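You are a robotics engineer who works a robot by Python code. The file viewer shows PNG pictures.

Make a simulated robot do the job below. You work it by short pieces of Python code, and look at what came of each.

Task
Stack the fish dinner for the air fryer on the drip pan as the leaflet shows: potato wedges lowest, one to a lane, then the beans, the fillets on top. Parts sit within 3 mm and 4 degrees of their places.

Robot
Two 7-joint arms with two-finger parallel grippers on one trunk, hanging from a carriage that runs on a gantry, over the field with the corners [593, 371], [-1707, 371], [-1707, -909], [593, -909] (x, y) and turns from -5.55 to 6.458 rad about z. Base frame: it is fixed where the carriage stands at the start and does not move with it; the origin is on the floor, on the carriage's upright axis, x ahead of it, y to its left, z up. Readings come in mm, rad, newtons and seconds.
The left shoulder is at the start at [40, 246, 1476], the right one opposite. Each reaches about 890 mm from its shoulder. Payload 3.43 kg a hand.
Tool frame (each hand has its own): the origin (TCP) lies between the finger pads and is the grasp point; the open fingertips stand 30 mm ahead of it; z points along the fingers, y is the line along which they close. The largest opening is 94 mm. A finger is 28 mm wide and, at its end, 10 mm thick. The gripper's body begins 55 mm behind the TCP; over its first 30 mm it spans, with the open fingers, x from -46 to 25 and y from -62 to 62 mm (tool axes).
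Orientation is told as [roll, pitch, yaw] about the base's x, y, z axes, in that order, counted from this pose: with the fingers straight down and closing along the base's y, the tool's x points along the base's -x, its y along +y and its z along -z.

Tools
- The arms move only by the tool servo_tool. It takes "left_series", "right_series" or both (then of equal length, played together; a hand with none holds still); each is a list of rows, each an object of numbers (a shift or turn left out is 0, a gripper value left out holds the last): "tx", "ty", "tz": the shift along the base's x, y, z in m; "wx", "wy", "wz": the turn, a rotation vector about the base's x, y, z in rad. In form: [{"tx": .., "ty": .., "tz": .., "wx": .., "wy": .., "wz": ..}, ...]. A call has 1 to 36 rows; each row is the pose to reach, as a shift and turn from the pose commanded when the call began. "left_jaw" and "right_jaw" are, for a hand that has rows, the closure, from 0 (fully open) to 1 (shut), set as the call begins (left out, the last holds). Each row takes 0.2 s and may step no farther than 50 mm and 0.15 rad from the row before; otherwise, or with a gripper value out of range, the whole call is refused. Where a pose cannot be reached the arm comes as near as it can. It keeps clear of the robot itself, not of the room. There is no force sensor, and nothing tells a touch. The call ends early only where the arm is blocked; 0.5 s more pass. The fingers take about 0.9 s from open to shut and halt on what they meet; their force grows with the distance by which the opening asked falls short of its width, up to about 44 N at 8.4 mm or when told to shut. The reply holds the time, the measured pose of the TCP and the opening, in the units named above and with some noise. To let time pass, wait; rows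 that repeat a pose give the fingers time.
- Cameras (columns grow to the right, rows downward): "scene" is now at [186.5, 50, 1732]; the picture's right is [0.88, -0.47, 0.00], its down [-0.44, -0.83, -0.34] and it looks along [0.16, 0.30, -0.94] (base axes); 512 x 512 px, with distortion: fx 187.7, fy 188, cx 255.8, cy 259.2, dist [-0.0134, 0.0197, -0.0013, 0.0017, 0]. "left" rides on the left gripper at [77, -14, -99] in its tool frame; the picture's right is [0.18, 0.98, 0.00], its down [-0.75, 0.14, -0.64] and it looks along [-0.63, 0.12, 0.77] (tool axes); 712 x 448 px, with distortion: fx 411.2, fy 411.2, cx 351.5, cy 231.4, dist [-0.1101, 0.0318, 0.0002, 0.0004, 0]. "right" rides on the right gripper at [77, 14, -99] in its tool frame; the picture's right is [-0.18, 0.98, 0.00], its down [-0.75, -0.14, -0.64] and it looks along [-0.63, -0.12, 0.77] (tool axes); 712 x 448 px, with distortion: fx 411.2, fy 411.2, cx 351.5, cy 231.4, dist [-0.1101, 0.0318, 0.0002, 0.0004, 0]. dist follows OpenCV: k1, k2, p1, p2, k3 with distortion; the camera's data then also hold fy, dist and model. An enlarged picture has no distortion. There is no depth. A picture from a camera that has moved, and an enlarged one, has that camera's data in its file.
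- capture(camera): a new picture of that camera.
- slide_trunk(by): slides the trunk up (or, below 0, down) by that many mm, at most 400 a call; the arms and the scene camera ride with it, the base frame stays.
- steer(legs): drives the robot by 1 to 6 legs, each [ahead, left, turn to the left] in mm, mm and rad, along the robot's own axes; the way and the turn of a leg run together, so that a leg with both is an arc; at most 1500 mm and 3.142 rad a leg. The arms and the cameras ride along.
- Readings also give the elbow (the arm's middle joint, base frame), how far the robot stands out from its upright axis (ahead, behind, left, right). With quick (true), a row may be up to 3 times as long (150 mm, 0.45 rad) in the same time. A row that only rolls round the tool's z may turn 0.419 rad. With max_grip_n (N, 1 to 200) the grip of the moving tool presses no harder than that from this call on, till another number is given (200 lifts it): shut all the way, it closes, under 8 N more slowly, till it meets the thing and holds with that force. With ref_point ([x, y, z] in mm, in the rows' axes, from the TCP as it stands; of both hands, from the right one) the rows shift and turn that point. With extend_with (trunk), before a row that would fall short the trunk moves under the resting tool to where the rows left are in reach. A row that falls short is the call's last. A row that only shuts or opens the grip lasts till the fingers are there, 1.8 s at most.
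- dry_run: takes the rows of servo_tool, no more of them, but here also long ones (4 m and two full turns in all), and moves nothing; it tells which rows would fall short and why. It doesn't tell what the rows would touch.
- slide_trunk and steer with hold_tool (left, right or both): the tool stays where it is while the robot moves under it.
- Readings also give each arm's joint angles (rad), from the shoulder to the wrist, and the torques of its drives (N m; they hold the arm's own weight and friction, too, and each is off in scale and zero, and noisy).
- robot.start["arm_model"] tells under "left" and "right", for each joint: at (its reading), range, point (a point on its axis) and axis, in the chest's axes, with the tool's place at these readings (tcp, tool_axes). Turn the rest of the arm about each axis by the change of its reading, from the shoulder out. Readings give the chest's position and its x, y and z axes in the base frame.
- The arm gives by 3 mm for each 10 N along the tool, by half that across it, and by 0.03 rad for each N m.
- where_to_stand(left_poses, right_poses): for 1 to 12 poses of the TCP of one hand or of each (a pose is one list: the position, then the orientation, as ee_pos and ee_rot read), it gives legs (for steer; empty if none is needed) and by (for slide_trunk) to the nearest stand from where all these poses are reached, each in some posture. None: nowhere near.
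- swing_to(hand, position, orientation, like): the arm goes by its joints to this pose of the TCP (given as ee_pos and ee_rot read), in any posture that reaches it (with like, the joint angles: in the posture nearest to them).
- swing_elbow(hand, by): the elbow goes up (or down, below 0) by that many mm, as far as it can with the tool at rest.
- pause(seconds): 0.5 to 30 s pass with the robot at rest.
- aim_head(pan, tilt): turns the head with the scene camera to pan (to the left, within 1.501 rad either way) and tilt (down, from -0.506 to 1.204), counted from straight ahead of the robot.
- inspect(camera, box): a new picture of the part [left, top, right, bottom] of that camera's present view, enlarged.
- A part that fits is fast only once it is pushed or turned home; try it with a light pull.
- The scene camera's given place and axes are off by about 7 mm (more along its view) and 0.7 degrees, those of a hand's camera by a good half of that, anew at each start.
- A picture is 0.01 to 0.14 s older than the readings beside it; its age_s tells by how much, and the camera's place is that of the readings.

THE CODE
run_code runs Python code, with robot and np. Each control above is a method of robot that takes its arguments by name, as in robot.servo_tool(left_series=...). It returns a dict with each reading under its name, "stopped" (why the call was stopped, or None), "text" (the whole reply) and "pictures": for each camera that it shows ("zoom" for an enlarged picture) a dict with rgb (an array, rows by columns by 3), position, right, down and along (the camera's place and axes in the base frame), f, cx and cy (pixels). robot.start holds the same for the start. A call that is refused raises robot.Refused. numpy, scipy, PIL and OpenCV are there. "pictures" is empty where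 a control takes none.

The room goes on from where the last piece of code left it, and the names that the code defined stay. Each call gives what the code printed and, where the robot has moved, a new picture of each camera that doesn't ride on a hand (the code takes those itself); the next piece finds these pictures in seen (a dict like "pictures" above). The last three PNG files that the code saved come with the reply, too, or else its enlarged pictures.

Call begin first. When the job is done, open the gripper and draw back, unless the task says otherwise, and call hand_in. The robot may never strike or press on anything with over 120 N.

Request:
begin()

```text
The code runs in /workdir/runs/start0.
time: 0.0
left_ee_pos: [336.5, 415.5, 1185.9]
left_ee_rot: [0.001, 0.0, 0.0]
left_finger_gap: 94.1
left_joint angles: [-0.468, 1.915, 0.18, 2.215, -1.141, 0.065, 2.342]
left_joint torques: [6.6, 12.31, 9.75, -0.2, -0.1, -0.04, 0.15]
left_elbow: [120.1, 562.4, 1569.4]
right_ee_pos: [581.4, 28.6, 1180.4]
right_ee_rot: [0.0, 0.0, 0.001]
right_finger_gap: 93.9
right_joint angles: [0.738, -0.311, -0.394, 1.18, 0.126, -1.97, 0.379]
right_joint torques: [22.34, -6.4, 2.33, 7.38, 0.02, -0.01, 0.16]
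right_elbow: [275.0, -133.1, 1257.5]
trunk travel left (down, up): [-709.0, 72.0]
robot x, y, heading: [1.1, -0.1, -0.0]
stands out: [631.0, 94.0, 645.0, 318.0]
chest position: [-0.1, 0.9, 1475.6]
chest axes: [[1.0, 0.0, 0.0], [0.0, 1.0, 0.0], [0.0, 0.0, 1.0]]
head pan, tilt: [1.084, 1.227]
at 0 s; pictures: scene
```

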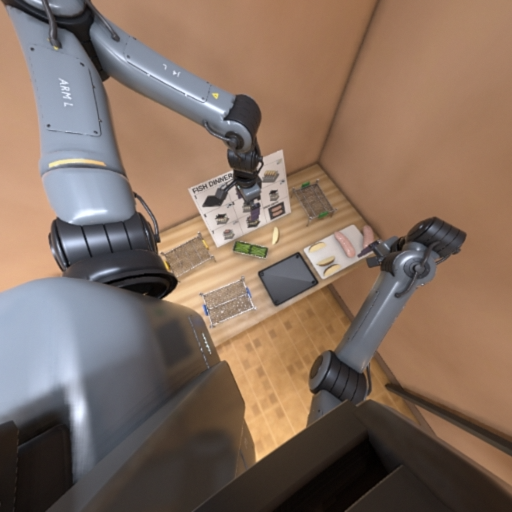

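```python
from PIL import Image
import json
def save(p,name):
    Image.fromarray(p['rgb']).save(name)
print(robot.start.keys())
print(robot.start['arm_model'])
r=robot.inspect(camera='scene',box=[160,140,390,340])
print(r['text'])
save(r['pictures']['zoom'],'z.png')
for c in ['left','right']:
    r=robot.capture(camera=c)
    p=r['pictures'][c]; save(p,c+'.png')
    print({k:v for k,v in p.items() if k!='rgb'})
```

```text
dict_keys(['stopped', 'text', 'time', 'left_ee_pos', 'left_ee_rot', 'left_finger_gap', 'left_joint angles', 'left_joint torques', 'left_elbow', 'right_ee_pos', 'right_ee_rot', 'right_finger_gap', 'right_joint angles', 'right_joint torques', 'right_elbow', 'trunk travel left (down, up)', 'robot x, y, heading', 'stands out', 'chest position', 'chest axes', 'head pan, tilt', 'pictures', 'arm_model'])
{'left': {'at': [-0.4681, 1.91515, 0.18047, 2.21552, -1.14145, 0.06458, 2.34171], 'range': [[-1.15192, 2.96706], [-0.40143, 2.56563], [-2.56563, 2.56563], [0.03491, 2.51327], [-1.46608, 1.46608], [-2.00713, 2.00713], [-3.00197, 3.00197]], 'point': [[40.0, 173.2, 0.0], [40.0, 246.2, 0.0], [55.5, 341.9, 30.6], [121.4, 563.2, 93.0], [333.1, 411.7, -22.6], [336.6, 415.4, -100.6], [336.7, 415.4, -155.6]], 'axis': [[0.0, -1.0, 0.0], [0.8925, 0.0, -0.4511], [-0.1523, -0.9413, -0.3013], [-0.2576, 0.3322, -0.9073], [-0.6952, -0.7159, -0.0647], [-0.7174, 0.6967, 0.0], [-0.0001, 0.0, 1.0]], 'slides': [False, False, False, False, False, False, False], 'tcp': [336.7, 415.4, -290.6], 'tool_axes': [[-1.0, -0.0002, -0.0001], [-0.0002, 1.0, 0.0], [0.0001, 0.0, -1.0]]}, 'right': {'at': [0.73758, -0.31119, -0.39392, 1.17984, 0.12566, -1.9703, 0.37891], 'range': [[-1.15192, 2.96706], [-0.40143, 2.56563], [-2.56563, 2.56563], [0.03491, 2.51327], [-1.46608, 1.46608], [-2.00713,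 2.00713], [-3.00197, 3.00197]], 'point': [[40.0, -173.2, 0.0], [40.0, -246.2, 0.0], [105.1, -215.1, -71.6], [275.8, -131.0, -216.5], [514.3, 2.2, -136.1], [581.2, 28.8, -105.6], [581.2, 28.8, -160.6]], 'axis': [[0.0, -1.0, 0.0], [-0.7401, 0.0, -0.6725], [0.6402, 0.3063, -0.7046], [0.4743, -0.879, 0.0488], [0.3616, 0.1439, -0.9212], [0.3699, -0.9291, 0.0], [0.0003, 0.0001, -1.0]], 'slides': [False, False, False, False, False, False, False], 'tcp': [581.2, 28.8, -295.6], 'tool_axes': [[-1.0, 0.0, -0.0003], [0.0, 1.0, 0.0001], [0.0003, 0.0001, -1.0]]}}
2.22 times; it has an f, cx and cy of its own
{'position': array([ 259.6,  399. , 1284.3]), 'right': array([-1.847e-01,  9.828e-01,  4.000e-04]), 'down': array([0.7533, 0.1413, 0.6424]), 'along': array([ 0.6312,  0.119 , -0.7664]), 'f': 411.2, 'cx': 351.5, 'cy': 231.4, 'fy': 411.2, 'dist': array([-0.1101,  0.0318,  0.0002,  0.0004,  0.    ]), 'model': 'radial', 'age_s': 0.036}
{'position': array([ 503.8,   43.3, 1279.2]), 'right': array([ 0.1853,  0.9827, -0.001 ]), 'down': array([ 0.754 , -0.1415,  0.6414]), 'along': array([ 0.6301, -0.1195, -0.7672]), 'f': 411.2, 'cx': 351.5, 'cy': 231.4, 'fy': 411.2, 'dist': array([-0.1101,  0.0318,  0.0002,  0.0004,  0.    ]), 'model': 'radial', 'age_s': 0.045}
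at 0 s; pictures: z.png, left.png, right.png
```

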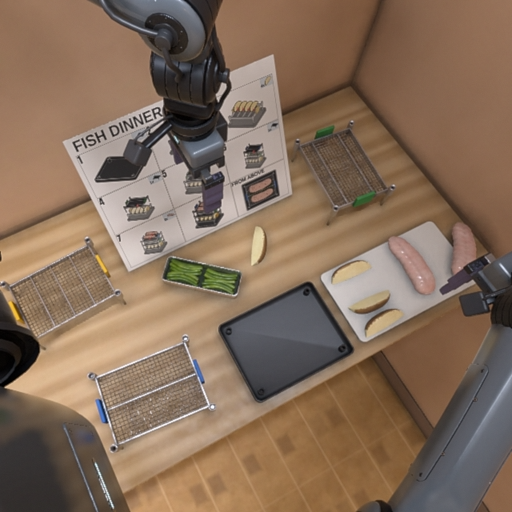

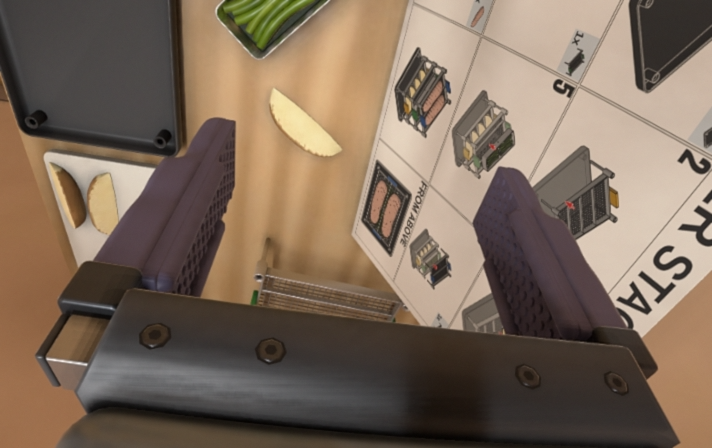

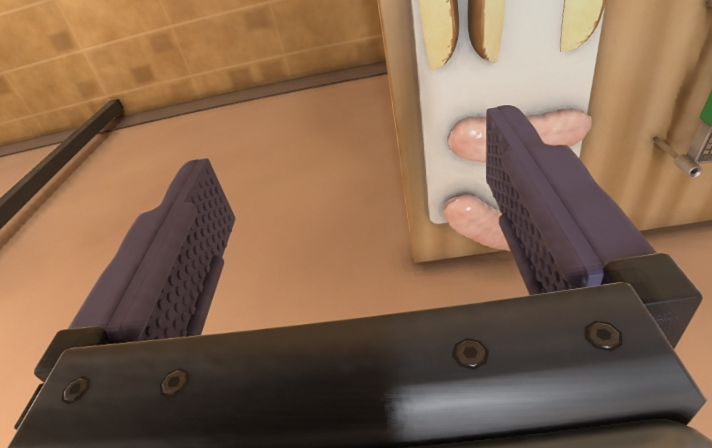

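```python
import cv2
from scipy.spatial.transform import Rotation as Rot
def ray(p,u,v):
    f=p['f']; fy=p.get('fy',f)
    if 'dist' in p and p['dist'] is not None and np.any(p['dist']):
        K=np.array([[f,0,p['cx']],[0,fy,p['cy']],[0,0,1.]])
        xy=cv2.undistortPointsIter(np.array([[[u,v]]],float),K,np.array(p['dist'],float),None,None,(cv2.TERM_CRITERIA_COUNT|cv2.TERM_CRITERIA_EPS,50,1e-9))[0,0]
    else: xy=[(u-p['cx'])/f,(v-p['cy'])/fy]
    d=np.array(p['along'])+xy[0]*np.array(p['right'])+xy[1]*np.array(p['down'])
    return np.array(p['position'],float),d/np.linalg.norm(d)
def onz(p,u,v,z):
    o,d=ray(p,u,v); return o+d*(z-o[2])/d[2]
def tri(obs):
    A=np.zeros((3,3));b=np.zeros(3);R=[]
    for p,u,v in obs:
        o,d=ray(p,u,v);M=np.eye(3)-np.outer(d,d);A+=M;b+=M@o;R.append((o,M))
    x=np.linalg.solve(A,b)
    return x,[round(float(np.linalg.norm(M@(x-o))),1) for o,M in R]
def proj(p,X):
    X=np.atleast_2d(np.array(X,float))-np.array(p['position'])
    x=X@p['right']/(X@p['along']);y=X@p['down']/(X@p['along'])
    if 'dist' in p and p['dist'] is not None:
        k1,k2,p1,p2,k3=p['dist'];r2=x*x+y*y;s=1+k1*r2+k2*r2*r2+k3*r2**3
        x,y=x*s+2*p1*x*y+p2*(r2+2*x*x),y*s+p1*(r2+2*y*y)+2*p2*x*y
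    return np.stack([p['cx']+p['f']*x,p['cy']+p.get('fy',p['f'])*y],1)
S0=robot.inspect(camera='scene',box=[160,140,390,340])['pictures']['zoom']
L0=robot.capture(camera='left')['pictures']['left']
R0=robot.capture(camera='right')['pictures']['right']
print({k:v for k,v in S0.items() if k!='rgb'}, S0['rgb'].shape)
print(tri([(S0,251,265),(L0,272,89)]))
print(tri([(S0,261,226),(L0,342,152)]))
print(tri([(S0,306,292),(L0,163,138)]))
print(tri([(S0,342,349),(L0,35,120)]))
print(tri([(S0,393,188),(R0,696,172)]))
```

```text
{'position': array([ 186.5,   50. , 1732. ]), 'right': array([ 0.8835, -0.4683,  0.    ]), 'down': array([-0.441 , -0.832 , -0.3366]), 'along': array([ 0.1577,  0.2974, -0.9416]), 'f': 417.3, 'cx': 214.2, 'cy': 297.9, 'age_s': 0.026} (512, 512, 3)
(array([432.63055167, 348.95467847, 875.08034257]), [7.0, 7.0])
(array([514.08705153, 437.21580751, 838.53053737]), [9.1, 9.1])
(array([504.41533626, 234.34050318, 882.83972738]), [6.7, 6.7])
(array([501.9845848 ,  93.25797667, 886.78975484]), [6.1, 6.1])
(array([760.72063424, 331.82821077, 966.1042659 ]), [9.2, 9.2])
at 0 s; pictures: 005_zoom.png
```

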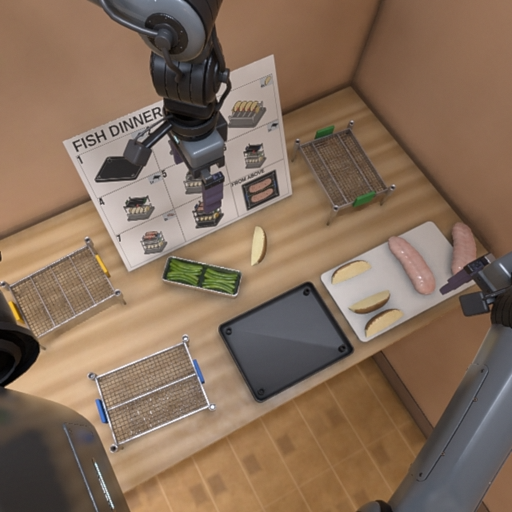

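```python
for n,(u,v,z) in dict(pan1=(220,327,875),pan2=(310,282,875),pan3=(354,351,875),pan4=(260,402,875),blue=(152,392,920),yellow=(62,290,920),green=(345,166,920),beans=(202,276,880),w0=(258,245,875),w1=(351,270,880),w2=(370,301,880),w3=(383,322,880),f1=(412,264,885),f2=(463,247,885),lf1=(129,271,865),lf2=(292,210,865),tc=(351,86,865),te=(130,487,865),te2=(490,260,865)).items():
    print(n,onz(S0,u,v,z).round())
print(robot.start['text'])
```

```text
pan1 [310. 257. 875.]
pan2 [535. 254. 875.]
pan3 [533.  80. 875.]
pan4 [307.  82. 875.]
blue [128. 193. 920.]
yellow [ 51. 470. 920.]
green [745. 452. 920.]
beans [329. 377. 880.]
w0 [479. 387. 875.]
w1 [629. 235. 880.]
w2 [624. 155. 880.]
w3 [621. 103. 880.]
f1 [754. 182. 885.]
f2 [881. 163. 885.]
lf1 [192. 471. 865.]
lf2 [600. 434. 865.]
tc [942. 687. 865.]
te [ 12.  62. 865.]
te2 [930. 110. 865.]
time: 0.0
left_ee_pos: [336.5, 415.5, 1185.9]
left_ee_rot: [0.001, 0.0, 0.0]
left_finger_gap: 94.1
left_joint angles: [-0.468, 1.915, 0.18, 2.215, -1.141, 0.065, 2.342]
left_joint torques: [6.6, 12.31, 9.75, -0.2, -0.1, -0.04, 0.15]
left_elbow: [120.1, 562.4, 1569.4]
right_ee_pos: [581.4, 28.6, 1180.4]
right_ee_rot: [0.0, 0.0, 0.001]
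right_finger_gap: 93.9
right_joint angles: [0.738, -0.311, -0.394, 1.18, 0.126, -1.97, 0.379]
right_joint torques: [22.34, -6.4, 2.33, 7.38, 0.02, -0.01, 0.16]
right_elbow: [275.0, -133.1, 1257.5]
trunk travel left (down, up): [-709.0, 72.0]
robot x, y, heading: [1.1, -0.1, -0.0]
stands out: [631.0, 94.0, 645.0, 318.0]
chest position: [-0.1, 0.9, 1475.6]
chest axes: [[1.0, 0.0, 0.0], [0.0, 1.0, 0.0], [0.0, 0.0, 1.0]]
head pan, tilt: [1.084, 1.227]
at 0 s; pictures: none, as the robot has not moved
```

```python
r=robot.steer(legs=[[0,-280,0],[0,0,np.pi/2],[0,-400,0]])
print(r['text'])
r=robot.aim_head(pan=0,tilt=0.95)
print(r['text'])
```

```text
time: 7.9
left_ee_pos: [-12.5, 56.6, 1185.6]
left_ee_rot: [0.0, -0.001, 1.548]
left_finger_gap: 94.1
left_joint angles: [-0.468, 1.916, 0.18, 2.215, -1.141, 0.065, 2.342]
left_joint torques: [7.53, 12.06, 9.89, -0.38, -0.11, 0.04, 0.13]
left_elbow: [-165.4, -152.6, 1567.2]
right_ee_pos: [379.1, 293.3, 1180.9]
right_ee_rot: [0.001, -0.001, 1.548]
right_finger_gap: 93.9
right_joint angles: [0.737, -0.311, -0.394, 1.18, 0.126, -1.97, 0.379]
right_joint torques: [22.27, -6.9, 1.39, 7.03, 0.01, -0.04, 0.19]
right_elbow: [531.8, -15.1, 1259.2]
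trunk travel left (down, up): [-709.0, 72.0]
robot x, y, heading: [393.7, -289.9, 1.552]
stands out: [631.0, 94.0, 645.0, 318.0]
chest position: [394.8, -288.6, 1476.0]
chest axes: [[0.023, 0.9997, 0.0], [-0.9997, 0.023, 0.0002], [0.0002, 0.0, 1.0]]
head pan, tilt: [1.084, 1.227]
time: 9.6
left_ee_pos: [-11.7, 58.3, 1184.6]
left_ee_rot: [0.0, -0.001, 1.548]
left_finger_gap: 94.1
left_joint angles: [-0.468, 1.915, 0.18, 2.215, -1.141, 0.065, 2.342]
left_joint torques: [7.1, 12.48, 10.23, 0.18, -0.08, -0.08, 0.08]
left_elbow: [-164.8, -152.5, 1568.3]
right_ee_pos: [380.7, 293.4, 1179.3]
right_ee_rot: [0.001, -0.001, 1.548]
right_finger_gap: 93.9
right_joint angles: [0.738, -0.311, -0.394, 1.18, 0.126, -1.97, 0.379]
right_joint torques: [22.14, -6.85, 1.77, 7.56, -0.03, 0.05, 0.21]
right_elbow: [531.8, -15.1, 1259.2]
trunk travel left (down, up): [-709.0, 72.0]
robot x, y, heading: [394.2, -289.9, 1.552]
stands out: [631.0, 94.0, 645.0, 318.0]
chest position: [395.1, -288.0, 1476.0]
chest axes: [[0.0231, 0.9997, 0.0], [-0.9997, 0.0231, 0.0], [0.0, 0.0, 1.0]]
head pan, tilt: [-0.002, 0.951]
at 10 s; pictures: scene
```

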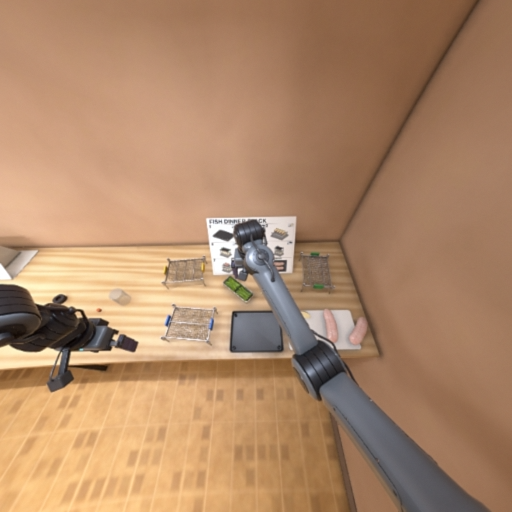

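```python
R_BASE=np.diag([-1.,1,-1])
def Rof(rpy): return Rot.from_euler('xyz',rpy).as_matrix()@R_BASE
def rpyof(R): return Rot.from_matrix(R@R_BASE.T).as_euler('xyz')
ST={'r':r}
CMD={}
def upd(r):
    ST['r']=r; return r
def pose(h):
    r=ST['r']; return np.array(r[h+'_ee_pos'],float),Rof(r[h+'_ee_rot'])
def show(h=None):
    r=ST['r']
    for k in ([h] if h else ['left','right']):
        print(k,r[k+'_ee_pos'],r[k+'_ee_rot'],'gap',r[k+'_finger_gap'],'elbow',r[k+'_elbow'],'q',r[k+'_joint angles'])
    print('t',r['time'],'stopped',r['stopped'],'base',r['robot x, y, heading'],'chest z',r['chest position'][2])
def cap(c,name=None):
    r=robot.capture(camera=c);p=r['pictures'][c]
    if 'left_ee_pos' in r: upd(r)
    if name: save(p,name)
    return p
def zoom(c,box,name=None):
    r=robot.inspect(camera=c,box=[int(x) for x in box]);p=r['pictures']['zoom']
    if name: save(p,name)
    return p
def rows_for(p0,R0,p1,R1,step=25,astep=0.1,minrows=1):
    d=np.array(p1,float)-p0; w=Rot.from_matrix(R1@R0.T).as_rotvec()
    n=max(minrows,int(np.ceil(np.linalg.norm(d)/step)),int(np.ceil(np.linalg.norm(w)/astep)))
    return d,w,n
def mkrow(d,w): return dict(tx=float(d[0])/1000,ty=float(d[1])/1000,tz=float(d[2])/1000,wx=float(w[0]),wy=float(w[1]),wz=float(w[2]))
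def move(h,p1=None,rpy=None,R1=None,step=30,astep=0.12,jaw=None,dry=False,verbose=True,**kw):
    p0,R0=CMD.get(h) or pose(h)
    if p1 is None: p1=p0
    if R1 is None: R1=R0 if rpy is None else Rof(rpy)
    d,w,n=rows_for(p0,R0,p1,R1,step,astep)
    if dry:
        n=min(n,36)
        rr=robot.dry_run(**{h+'_series':[mkrow(d*(i+1)/n,w*(i+1)/n) for i in range(n)]}); print(rr['text']); return rr
    k=int(np.ceil(n/36)); m=int(np.ceil(n/k))
    for j in range(k):
        rows=[mkrow(d/k*(i+1)/m,w/k*(i+1)/m) for i in range(m)]
        a={h+'_series':rows}; a.update(kw)
        if jaw is not None: a[h+'_jaw']=jaw
        r=upd(robot.servo_tool(**a))
        if r['stopped']: 
            print('STOPPED',r['text']); CMD.pop(h,None); return r
    CMD[h]=(np.array(p1,float),R1)
    pm,Rm=pose(h)
    e=pm-np.array(p1,float)
    if verbose or np.linalg.norm(e)>4: print(h,'at',pm,r[h+'_ee_rot'],'err',e.round(1),'gap',r[h+'_finger_gap'])
    return r
r=robot.capture(camera='right'); print(r.keys())
R1=cap('right','right.png')
print(robot.dry_run(right_series=[mkrow([0,-50,0],[0.5,0,0])])['text'])
```

```text
dict_keys(['stopped', 'text', 'taken', 'pictures'])
every row is in reach
at 10 s; pictures: scene, right.png
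```

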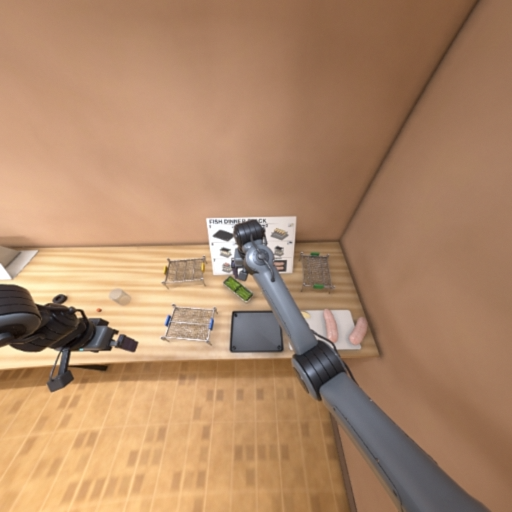

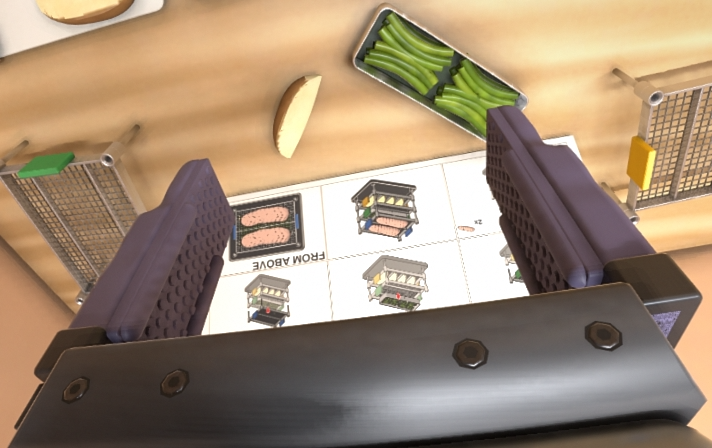

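```python
upd(robot.pause(seconds=0.5))
R=Rot.from_rotvec([0.7,0,0]).as_matrix()@Rof([0,0,np.pi/2])
move('right',[400,270,1180],R1=R,dry=True)
move('right',[400,270,1180],R1=R)
show()
p=cap('right'); Image.fromarray(p['rgb'][::-1,::-1]).save('right.png')
```

```text
every row is in reach
right at [ 400.9  269.8 1181.8] [0.005, -0.703, 1.561] err [ 0.9 -0.2  1.8] gap 93.9
left [-11.8, 58.4, 1184.6] [0.0, -0.001, 1.548] gap 94.1 elbow [-164.8, -152.5, 1568.3] q [-0.468, 1.915, 0.18, 2.215, -1.141, 0.065, 2.342]
right [400.9, 269.8, 1181.8] [0.005, -0.703, 1.561] gap 93.9 elbow [672.1, -55.6, 1200.2] q [0.576, 0.148, -0.915, 1.766, 0.201, -1.559, 0.71]
t 11.8 stopped None base [394.2, -289.9, 1.552] chest z 1476.0
at 12 s; pictures: scene, right.png
```

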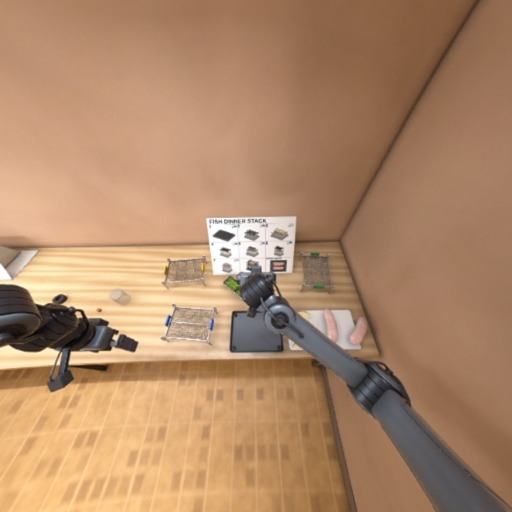

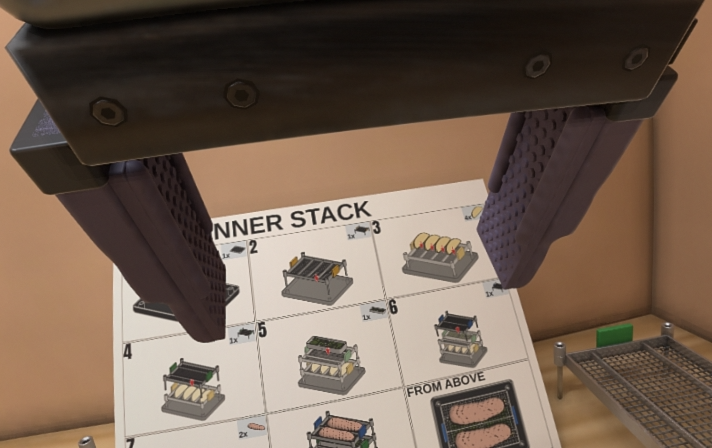

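```python
def zf(c,box,name,flip=True):
    # box given in flipped (upright) coordinates
    l,t,r_,b=box
    p=zoom(c,[712-r_,448-b,712-l,448-t])
    Image.fromarray(p['rgb'][::-1,::-1]).save(name); return p
p=zf('right',[245,215,385,320],'a.png');print(p['rgb'].shape)
zf('right',[370,195,510,305],'b.png')
zf('right',[118,315,265,435],'c.png')
```

```text
(449, 712, 3)
at 12 s; pictures: a.png, b.png, c.png
```

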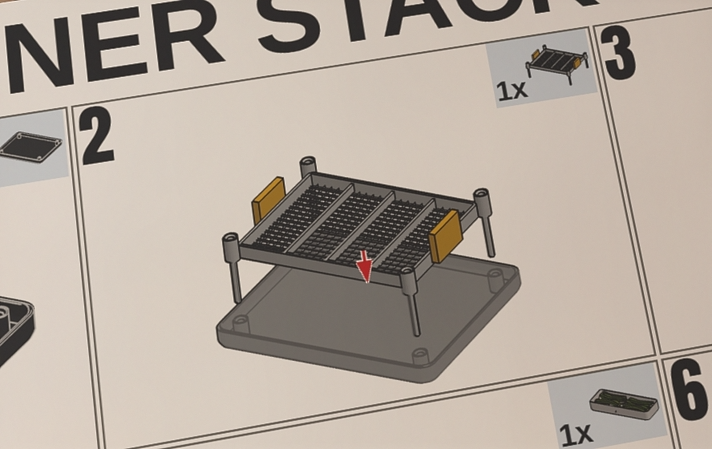

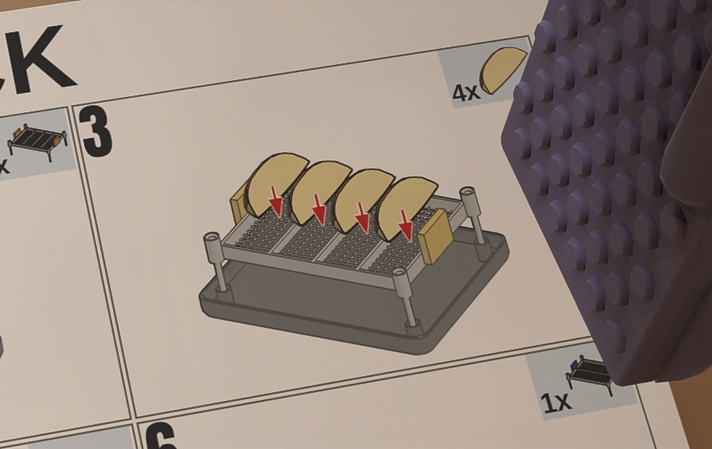

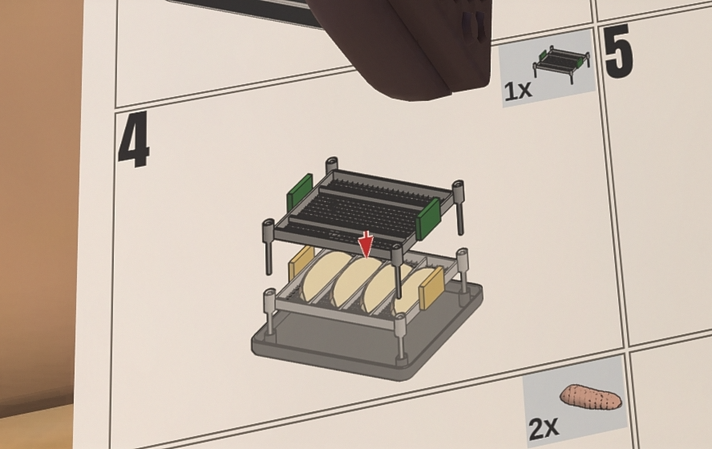

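```python
zf('right',[255,295,405,410],'a.png')
zf('right',[385,275,535,390],'b.png')
```

```text
at 12 s; pictures: a.png, b.png
```

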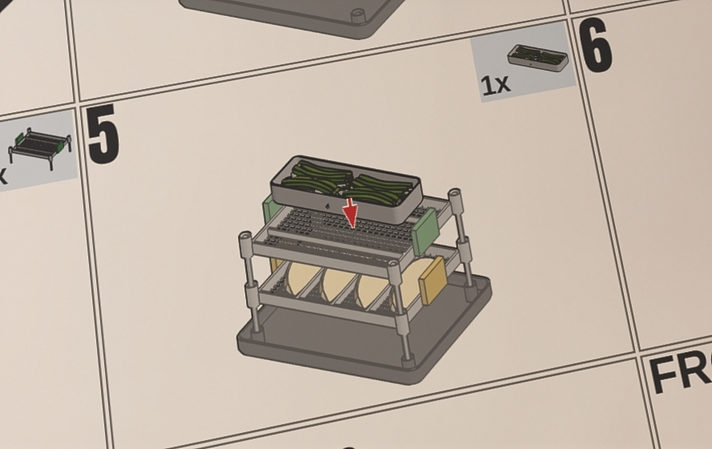

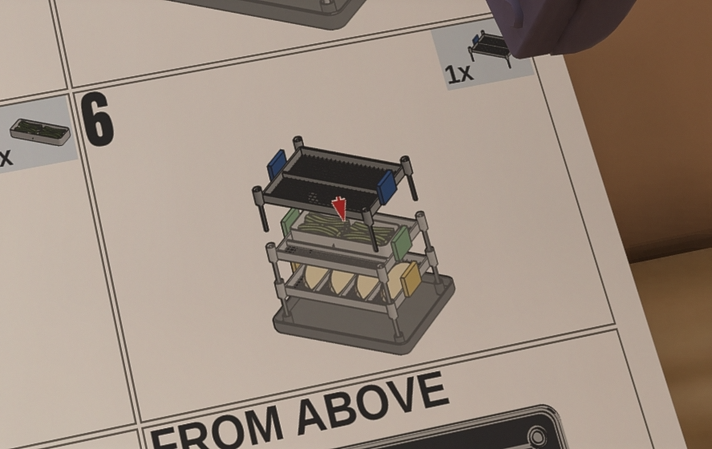

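```python
R=Rot.from_rotvec([0.42,0,0]).as_matrix()@Rof([0,0,np.pi/2-0.15])
move('right',[400,290,1150],R1=R)
p=cap('right'); Image.fromarray(p['rgb'][::-1,::-1]).save('right.png')
```

```text
right at [ 399.6  290.1 1151.8] [0.067, -0.413, 1.408] err [-0.4  0.1  1.8] gap 93.9
at 13 s; pictures: scene, right.png
```

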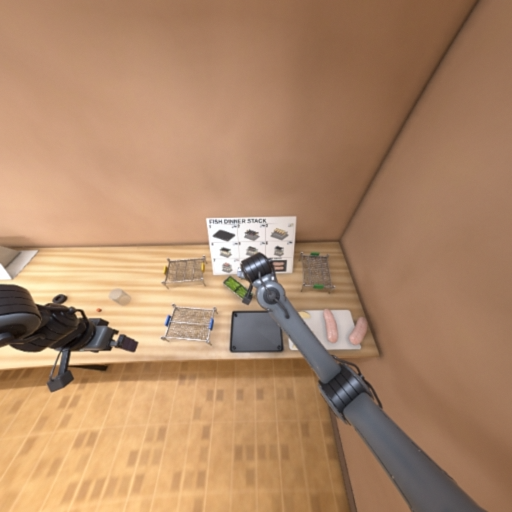

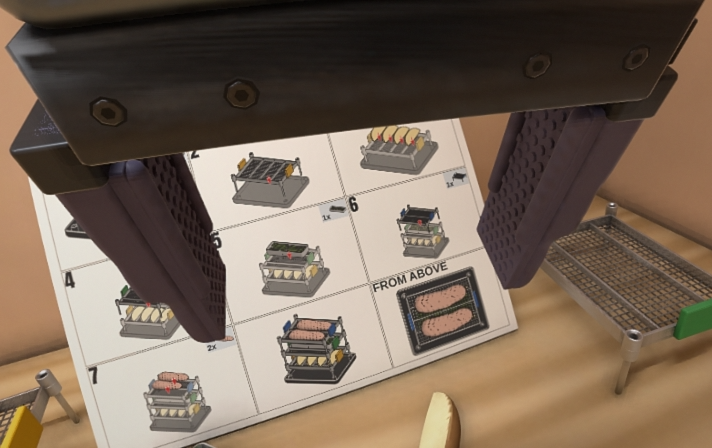

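```python
zf('right',[110,350,250,440],'a.png')
zf('right',[250,305,385,392],'b.png')
Lf=zf('right',[365,262,520,362],'c.png')
```

```text
at 13 s; pictures: a.png, b.png, c.png
```

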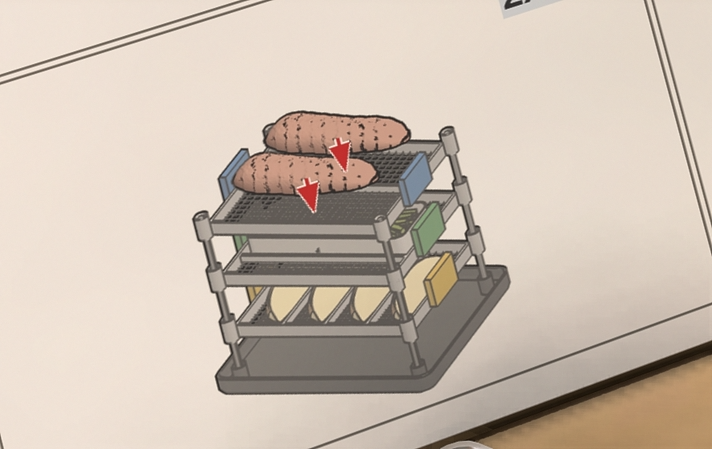

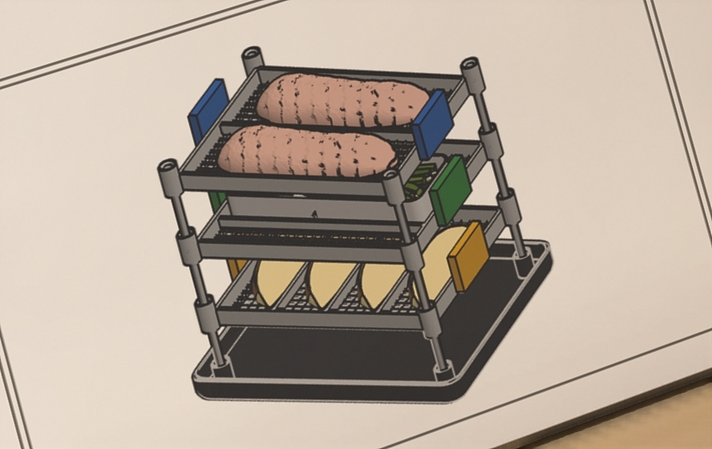

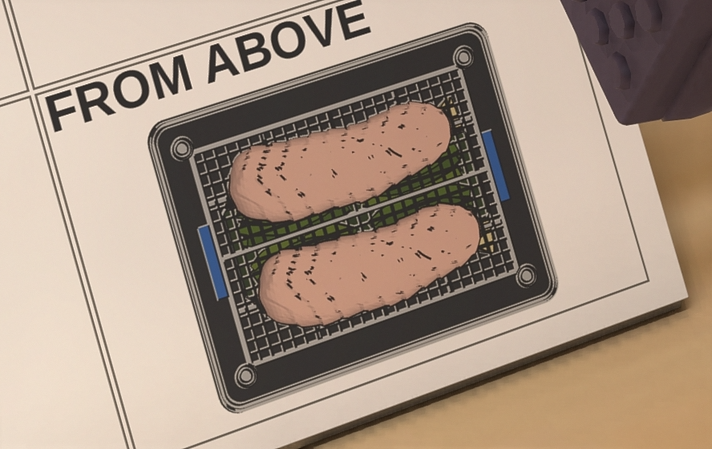

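```python
AM=robot.start['arm_model']
def fk(h,q,chest=None):
    m=AM[h]; T=np.eye(4); pts=[]
    for i in range(7):
        a=np.array(m['axis'][i]);a/=np.linalg.norm(a);p=np.array(m['point'][i])
        pts.append((T@np.r_[p,1])[:3])
        Ri=Rot.from_rotvec(a*(q[i]-m['at'][i])).as_matrix()
        Ti=np.eye(4);Ti[:3,:3]=Ri;Ti[:3,3]=p-Ri@p;T=T@Ti
    r=ST['r']
    cp,cR=chest if chest else (np.array(r['chest position']),np.array(r['chest axes']).T)
    return cp+cR@(T@np.r_[m['tcp'],1])[:3], cR@T[:3,:3]@np.array(m['tool_axes']).T,[cp+cR@p for p in pts]
from scipy.optimize import least_squares
def ik(h,p,R,q0,chest=None,w=3.0):
    rg=np.array(AM[h]['range']);q0=np.clip(q0,rg[:,0]+.06,rg[:,1]-.06)
    def f(q):
        a,b,_=fk(h,q,chest); return np.r_[a-p,300*Rot.from_matrix(b@R.T).as_rotvec(),w*0.3*(q-q0)]
    s=least_squares(f,q0,bounds=(rg[:,0]+.05,rg[:,1]-.05)); return s.x.round(2),np.linalg.norm(s.fun[:6]).round(1),fk(h,s.x,chest)[2][3].round()
for h in ['left','right']:
    a,b,c=fk(h,ST['r'][h+'_joint angles']);print(a,rpyof(b),c[3])
show()
move('right',[420,150,1150],[0,0,np.pi/2],dry=True)
move('right',[420,150,1150],[0,0,np.pi/2])
upd(robot.steer(legs=[[110,0,0.019]],hold_tool='right'));CMD.clear();show()
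upd(robot.slide_trunk(by=-50,hold_tool='right'));show()
p=cap('right'); Image.fromarray(p['rgb'][::-1,::-1]).save('right.png')
```

```text
[ -11.90067858   57.77001241 1185.38936971] [-1.65616873e-04  7.05516998e-04  1.54657029e+00] [-164.92722482 -153.52030329 1569.23528194]
[ 398.65089018  290.65006003 1151.26035901] [ 0.0660845  -0.4117861   1.40581695] [ 600.78000274  -58.74121422 1200.2951257 ]
left [-11.6, 58.2, 1184.5] [0.0, -0.001, 1.548] gap 94.1 elbow [-164.8, -152.5, 1568.3] q [-0.468, 1.916, 0.18, 2.217, -1.141, 0.065, 2.342]
right [399.6, 290.1, 1151.8] [0.067, -0.413, 1.408] gap 93.9 elbow [599.3, -56.2, 1200.6] q [0.539, -0.08, -0.649, 1.527, 0.18, -1.669, 0.604]
t 12.8 stopped None base [394.2, -289.9, 1.552] chest z 1476.0
right hand would fall short: row 4, 5 (row 4: joint 6 at its end (1 is at the shoulder); short by 15.0 mm and 0.052 rad; another posture of the arm reaches the last pose; with extend_with the robot looks for a place from which the rows are in reach)
right at [ 412.3  191.8 1150.6] [0.012, -0.129, 1.526] err [-7.7 41.8  0.6] gap 93.9
left [-11.0, 60.6, 1184.8] [0.0, -0.001, 1.548] gap 94.1 elbow [-164.6, -149.9, 1569.4] q [-0.469, 1.915, 0.18, 2.215, -1.14, 0.065, 2.342]
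right [413.2, 193.3, 1150.5] [0.012, -0.129, 1.526] gap 93.9 elbow [583.4, -111.9, 1172.8] q [0.358, -0.15, -0.517, 1.744, -0.01, -2.011, 0.567]
t 15.6 stopped None base [395.6, -290.0, 1.547] chest z 1476.1
left [-10.6, 60.4, 1184.3] [0.0, -0.001, 1.548] gap 94.1 elbow [-164.6, -149.9, 1569.4] q [-0.473, 1.915, 0.182, 2.215, -1.138, 0.061, 2.34]
right [412.9, 193.0, 1150.3] [0.012, -0.129, 1.526] gap 93.9 elbow [580.6, -106.3, 1172.0] q [0.358, -0.15, -0.515, 1.744, -0.01, -2.011, 0.567]
t 16.1 stopped None base [395.5, -290.1, 1.547] chest z 1476.1
at 16 s; pictures: scene, right.png
```

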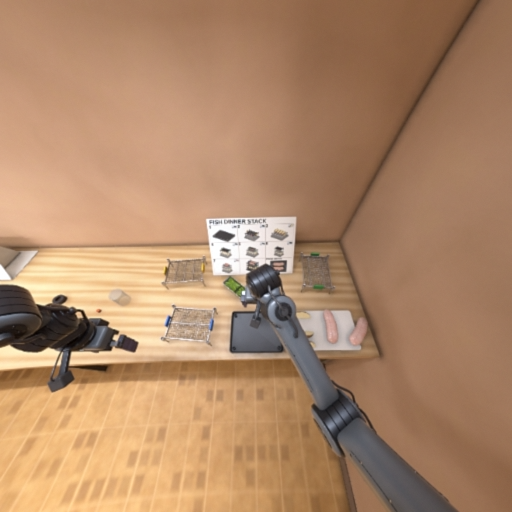

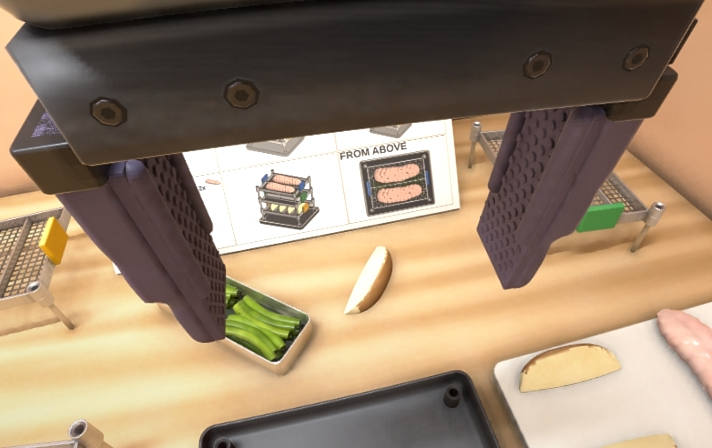

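```python
def chest_at(x,y,th,z): return (np.array([x,y,z],float),Rot.from_euler('z',th).as_matrix())
ch=chest_at(395,-290,np.pi/2,1540)
for yb in [-290,-200]:
  ch=chest_at(395,yb,np.pi/2,1500)
  for P in [[420,170,1100],[420,170,900],[520,170,950],[620,100,900],[870,160,900],[480,390,900],[745,360,930],[330,380,900]]:
    for q0 in [[0.3,0.6,-0.6,1.5,0,-1.4,0.5]]:
        print(yb,P,ik('right',np.array(P,float),Rof([0,0,np.pi/2]),np.array(q0),ch))
```

```text
-290 [420, 170, 1100] (array([ 0.28, -0.11, -0.52,  1.66,  0.13, -1.95,  0.41]), np.float64(0.0), array([ 590., -132., 1185.]))
-290 [420, 170, 900] (array([ 0.26, -0.12, -0.47,  1.11, -0.06, -1.4 ,  0.54]), np.float64(0.0), array([ 586., -138., 1183.]))
-290 [520, 170, 950] (array([ 0.13, -0.04, -0.26,  1.45, -0.08, -1.58,  0.34]), np.float64(0.0), array([ 621., -177., 1168.]))
-290 [620, 100, 900] (array([-0.1 ,  0.03, -0.04,  1.56, -0.24, -1.46,  0.27]), np.float64(0.0), array([ 650., -253., 1160.]))
-290 [870, 160, 900] (array([ 0.23,  0.28,  0.42,  1.06, -0.68, -1.33,  0.18]), np.float64(0.0), array([ 746., -150., 1192.]))
-290 [480, 390, 900] (array([ 0.89, -0.19, -0.15,  0.18, -0.  , -0.99,  0.25]), np.float64(65.9), array([ 571.,   28., 1316.]))
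-290 [745, 360, 930] (array([ 0.92,  0.13,  0.1 ,  0.18, -0.  , -1.07, -0.17]), np.float64(20.6), array([ 690.,   35., 1321.]))
-290 [330, 380, 900] (array([ 0.87, -0.35, -0.31,  0.19, -0.04, -0.97,  0.5 ]), np.float64(98.5), array([ 516.,   10., 1320.]))
-200 [420, 170, 1100] (array([ 0.05, -0.03, -0.59,  1.93,  0.  , -1.96,  0.59]), np.float64(12.8), array([ 614., -119., 1163.]))
-200 [420, 170, 900] (array([ 0.03, -0.02, -0.59,  1.42,  0.  , -1.46,  0.59]), np.float64(0.0), array([ 618., -125., 1162.]))
-200 [520, 170, 950] (array([-0.12,  0.04, -0.35,  1.72, -0.  , -1.6 ,  0.35]), np.float64(0.0), array([ 645., -170., 1160.]))
-200 [620, 100, 900] (array([-0.36,  0.05, -0.05,  1.79, -0.24, -1.43,  0.3 ]), np.float64(0.0), array([ 658., -249., 1172.]))
-200 [870, 160, 900] (array([ 0.  ,  0.12,  0.64,  1.38, -0.7 , -1.42,  0.04]), np.float64(0.0), array([ 701., -135., 1166.]))
-200 [480, 390, 900] (array([ 0.83, -0.21, -0.19,  0.18, -0.  , -1.04,  0.29]), np.float64(1.7), array([ 564.,  105., 1301.]))
-200 [745, 360, 930] (array([ 0.47,  0.16,  0.14,  0.9 , -0.39, -1.38,  0.18]), np.float64(0.0), array([ 699.,   18., 1216.]))
-200 [330, 380, 900] (array([ 0.79, -0.35, -0.44,  0.26, -0.16, -1.04,  0.7 ]), np.float64(39.9), array([ 512.,   82., 1299.]))
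at 16 s; pictures: none, as the robot has not moved
```

```python
S=cap('scene')
print(S['position'])
print(onz(S,331,400,0),onz(S,352,500,0), onz(S,341,241,865), onz(S,380,356,865), onz(S,120,296,865), onz(S,100,362,865))
zoom('scene',[150,200,400,380],'a.png')
r=upd(robot.swing_elbow(hand='right',by=90));show()
```

```text
[ 401.5  -49.3 1750.9]
[ 960.05481108 -104.91187394    0.        ] [ 950.75287695 -550.81795024    0.        ] [950.58621105 707.85651011 865.        ] [929.54160096  65.99703832 865.        ] [-282.36681986  368.399201    865.        ] [-245.50918646   72.5692658   865.        ]
left [-10.6, 60.6, 1184.4] [0.0, -0.001, 1.548] gap 94.1 elbow [-164.6, -149.9, 1569.4] q [-0.473, 1.916, 0.182, 2.215, -1.138, 0.061, 2.34]
right [412.9, 193.0, 1150.3] [0.012, -0.129, 1.526] gap 93.9 elbow [580.6, -106.3, 1172.0] q [0.358, -0.15, -0.515, 1.744, -0.01, -2.011, 0.567]
t 16.6 stopped None base [395.5, -290.1, 1.547] chest z 1476.1
at 17 s; pictures: scene, a.png
```

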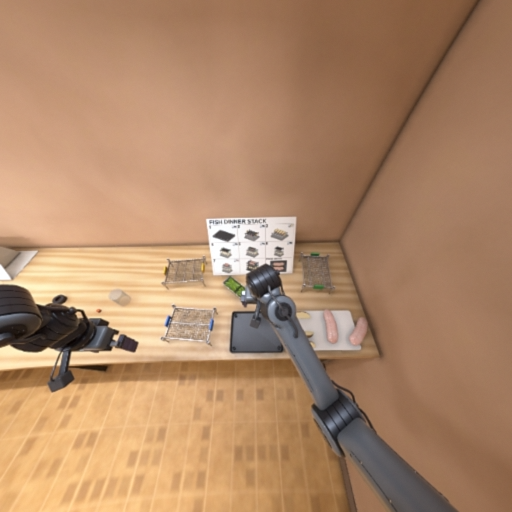

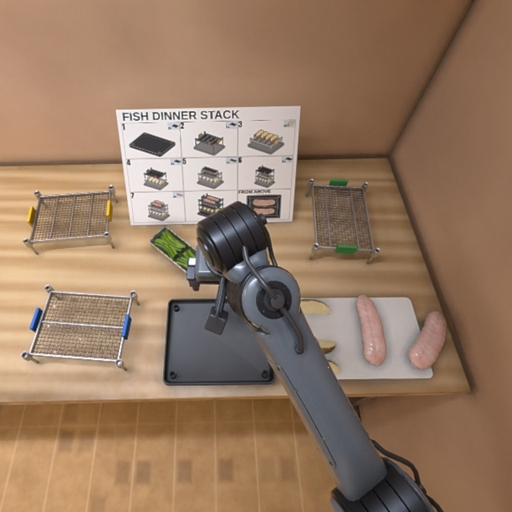

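```python
def go(h,p1=None,rpy=None,R1=None,**kw):
    p0,R0=CMD.get(h) or pose(h)
    if p1 is None: p1=p0
    if R1 is None: R1=R0 if rpy is None else Rof(rpy)
    d,w,n=rows_for(p0,R0,p1,R1,kw.get('step',30),kw.get('astep',0.12)); n=min(n,36)
    rr=robot.dry_run(**{h+'_series':[mkrow(d*(i+1)/n,w*(i+1)/n) for i in range(n)]})
    if 'every row is in reach' not in rr['text']:
        raise RuntimeError(rr['text'])
    r=move(h,p1,R1=R1,**kw)
    if r['stopped']: raise RuntimeError('stopped')
    if np.linalg.norm(pose(h)[0]-np.array(p1,float))>12:
        CMD.pop(h,None); raise RuntimeError('fell short')
    return r
CMD.clear()
go('right',[413,193,1080])
r=upd(robot.swing_elbow(hand='right',by=80));show('right');print(r['text'][:200])
r=upd(robot.slide_trunk(by=40,hold_tool='right'));show('right')
```

```text
right at [ 414.8  193.1 1079.4] [0.012, -0.129, 1.526] err [ 1.8  0.1 -0.6] gap 93.9
right [414.9, 195.8, 1080.1] [0.016, -0.13, 1.524] gap 93.9 elbow [610.4, -110.2, 1167.9] q [0.363, -0.04, -0.707, 1.625, 0.485, -1.852, 0.253]
t 19.3 stopped None base [395.5, -290.1, 1.547] chest z 1474.1
time: 19.3
left_ee_pos: [-10.5, 60.8, 1184.4]
left_ee_rot: [0.0, -0.001, 1.548]
left_finger_gap: 94.1
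left_joint angles: [-0.468, 1.915, 0.18, 2.215, -1.141, 0.065, 2.342]
left_joint torques: [7.37, 1
right [414.8, 195.4, 1080.0] [0.014, -0.131, 1.524] gap 93.9 elbow [606.7, -124.9, 1200.7] q [0.316, -0.059, -0.684, 1.55, 0.482, -1.745, 0.23]
t 20.7 stopped None base [395.5, -290.1, 1.547] chest z 1514.8
at 21 s; pictures: scene
```

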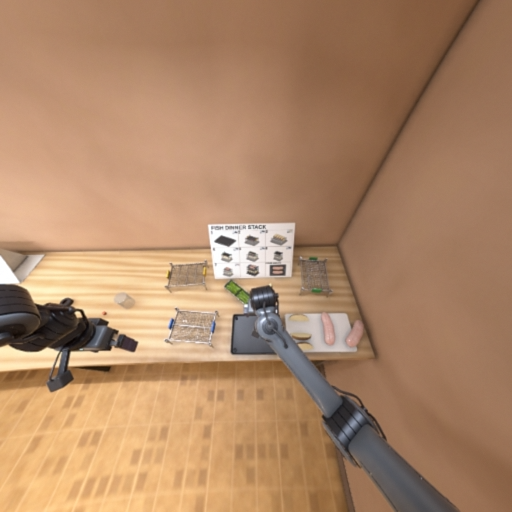

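```python
r=upd(robot.swing_elbow(hand='right',by=80));show('right')
CMD.clear()
for P,rp in [([420,100,1050],[0,0,np.pi/2]),([420,120,1080],[0,0.3,np.pi/2]),([500,170,1050],[0,0,np.pi]),([340,170,1050],[0,0,0]),([420,240,1050],[0,0,-np.pi/2+.1])]:
    move('right',P,rp,dry=True)
```

```text
right [414.8, 195.7, 1080.4] [0.015, -0.131, 1.524] gap 93.9 elbow [605.8, -114.6, 1206.7] q [0.351, -0.054, -0.75, 1.52, 0.721, -1.754, 0.056]
t 21.5 stopped None base [395.5, -290.1, 1.547] chest z 1514.9
every row is in reach
right hand would fall short: row 3, 4 (row 3: the arm would meet the robot's body; short by 10.0 mm and 0.052 rad; another posture of the arm reaches the last pose; with extend_with the robot looks for a place from which the rows are in reach)
right hand would fall short: row 7, 8, 9, 10, 11, 12, 13, 14 (row 7: the arm would meet the robot's body; short by 3.0 mm and 0.052 rad; another posture of the arm reaches the last pose; with extend_with the robot looks for a place from which the rows are in reach)
right hand would fall short: row 10, 11, 12, 13 (row 10: the arm would meet the robot's body; short by 3.0 mm and 0.07 rad; the last pose is in reach with the trunk moved by -50.0 mm; with extend_with the robot looks for a place from which the rows are in reach)
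every row is in reach
at 21 s; pictures: scene
```

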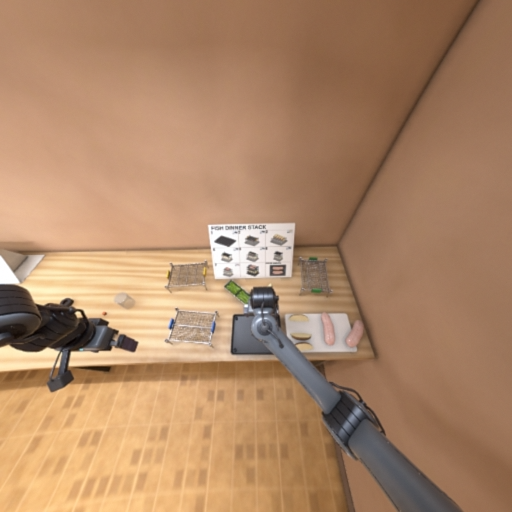

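```python
V={}
def view(h,name,fn=None):
    upd(robot.pause(seconds=0.5))
    p=cap(h); p=dict(p); p['tcp'],p['R']=pose(h); p['hand']=h; V[name]=p
    if fn: save(p,fn)
    return p
go('right',[420,100,1050],[0,0,np.pi/2]);show('right')
view('right','p1','a.png')
```

```text
right at [ 418.9   98.2 1048.7] [0.003, 0.0, 1.575] err [-1.1 -1.8 -1.3] gap 93.9
right [418.9, 98.2, 1048.7] [0.003, 0.0, 1.575] gap 93.9 elbow [641.7, -162.3, 1186.5] q [0.215, 0.061, -0.883, 1.693, 0.777, -1.864, 0.087]
t 22.8 stopped None base [395.5, -290.1, 1.547] chest z 1515.2
at 23 s; pictures: scene, a.png
```

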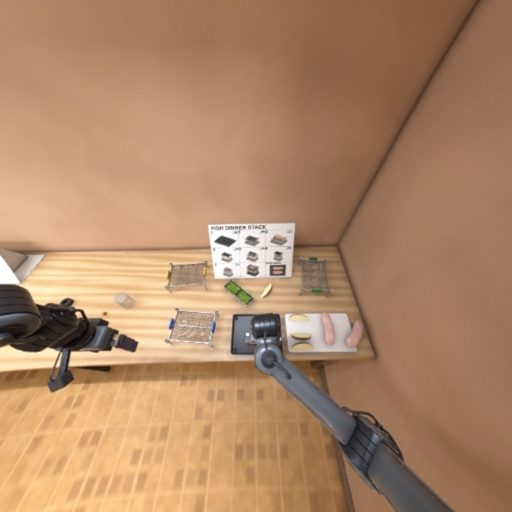

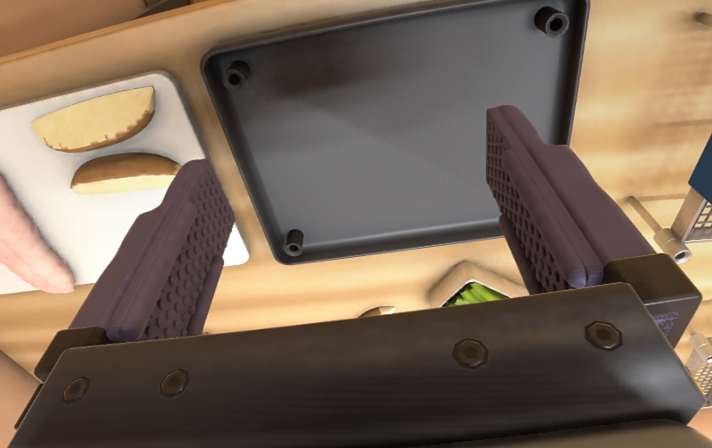

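```python
def zat(h,u,v,k=6):
    w,hh=712/k,448/k
    l=min(max(u-w/2,0),712-w);t=min(max(v-hh/2,0),448-hh)
    p=dict(zoom(h,[round(l),round(t),round(l)+round(w),round(t)+round(hh)]));p['tcp'],p['R']=pose(h);p['hand']=h
    return p
Z=[zat('right',*uv) for uv in [(234,78),(556,23),(293,247)]]
for i,z in enumerate(Z): save(z,'abc'[i]+'.png'); print(z['f'],z['cx'],z['cy'],z['position'],z['along'])
print(V['p1']['position'],V['p1']['along'],V['p1']['tcp'])
```

```text
2247.0 1018.4 1086.7 [ 404.7   19.9 1148.7] [ 0.1167  0.6315 -0.7665]
2102.0 -753.6 1272.2 [ 404.7   19.9 1148.7] [ 0.1167  0.6315 -0.7665]
2434.0 703.2 127.9 [ 404.7   19.9 1148.7] [ 0.1167  0.6315 -0.7665]
[ 404.7   19.9 1148.7] [ 0.1167  0.6315 -0.7665] [ 419.1   98.6 1048.9]
at 23 s; pictures: a.png, b.png, c.png
```

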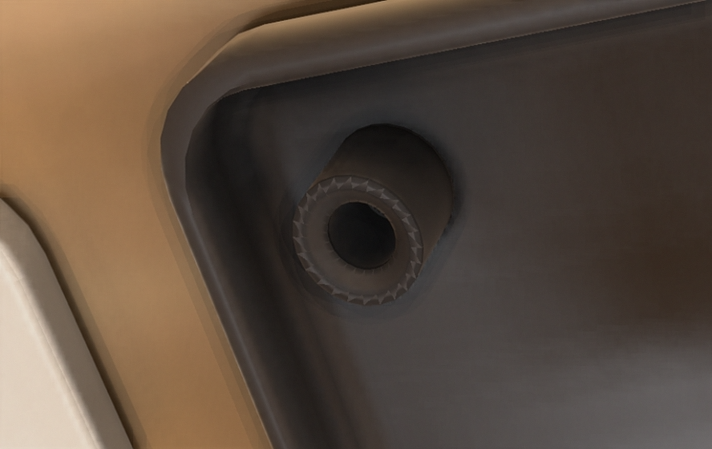

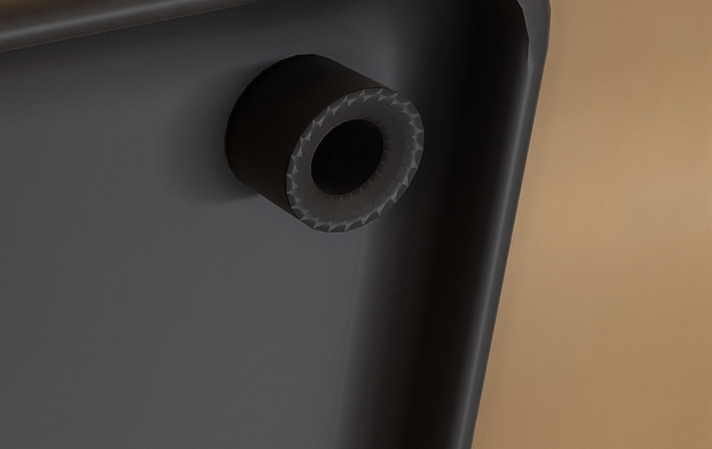

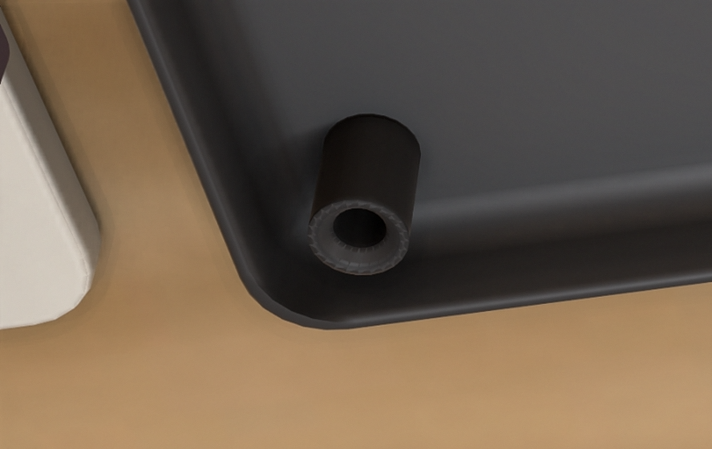

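```python
SOCK={'A':[515,98,884],'B':[325,98,884],'C':[515,238,884],'D':[325,238,884]}
for n,uv in zip('ABC',[(234,78),(556,23),(293,247)]): print(n,onz(V['p1'],*uv,884))
def rect(p,c,half=15,res=0.1,z=None,hy=None):
    hy=hy or half
    xs=np.arange(-half,half,res)+res/2;ys=np.arange(-hy,hy,res)+res/2
    X,Y=np.meshgrid(c[0]+xs,c[1]-ys)
    P=np.stack([X.ravel(),Y.ravel(),np.full(X.size,c[2] if z is None else z)],1)
    uv=proj(p,P).astype(np.float32)
    return cv2.remap(p['rgb'],uv[:,0].reshape(X.shape),uv[:,1].reshape(X.shape),cv2.INTER_LINEAR)
OBS=[]
def shoot(h,name,pts):
    p=view(h,name)
    for n,X in pts.items():
        u,v=proj(p,X)[0]
        if 15<u<697 and 12<v<300:
            OBS.append(dict(view=name,pt=n,z=zat(h,u,v),X=np.array(X,float)))
    return p
shoot('right','p1',SOCK)
for name,P,rp in [('p2',[420,170,980],[0,0,np.pi/2]),('p3',[400,170,1000],[0,0,0.3]),('p4',[420,225,1030],[0,0,-np.pi/2+.3])]:
    try:
        go('right',P,rp);shoot('right',name,SOCK);show('right')
    except RuntimeError as e: print(name,e)
Image.fromarray(np.vstack([V[n]['rgb'] for n in ['p2','p3','p4'] if n in V])).save('a.png')
```

```text
A [496.54246008  95.72186128 884.        ]
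B [291.74463967  97.26540634 884.        ]
C [498.24388721 246.08351386 884.        ]
right at [420.5 167.4 977.4] [0.001, 0.001, 1.573] err [ 0.5 -2.6 -2.6] gap 93.9
right [420.8, 167.2, 977.4] [0.001, -0.001, 1.573] gap 93.9 elbow [581.1, -152.9, 1198.4] q [0.225, -0.141, -0.557, 1.312, 0.375, -1.578, 0.171]
t 26.1 stopped None base [395.5, -290.1, 1.547] chest z 1514.9
right at [ 399.  168. 1000.] [0.003, -0.003, 0.301] err [-1. -2.  0.] gap 93.9
right [398.9, 168.2, 1000.1] [0.003, -0.001, 0.303] gap 93.9 elbow [573.1, -141.0, 1199.6] q [0.26, -0.155, -0.625, 1.323, 0.476, -1.628, 1.408]
t 29.2 stopped None base [395.5, -290.1, 1.547] chest z 1514.9
right at [ 420.7  223.8 1029.6] [0.002, -0.004, -1.272] err [ 0.7 -1.2 -0.4] gap 93.9
right [420.9, 223.7, 1029.6] [0.001, -0.003, -1.269] gap 93.9 elbow [567.6, -97.4, 1223.7] q [0.403, -0.194, -0.545, 1.199, 0.59, -1.662, 2.803]
t 33.1 stopped None base [395.5, -290.1, 1.547] chest z 1515.4
at 33 s; pictures: scene, a.png
```

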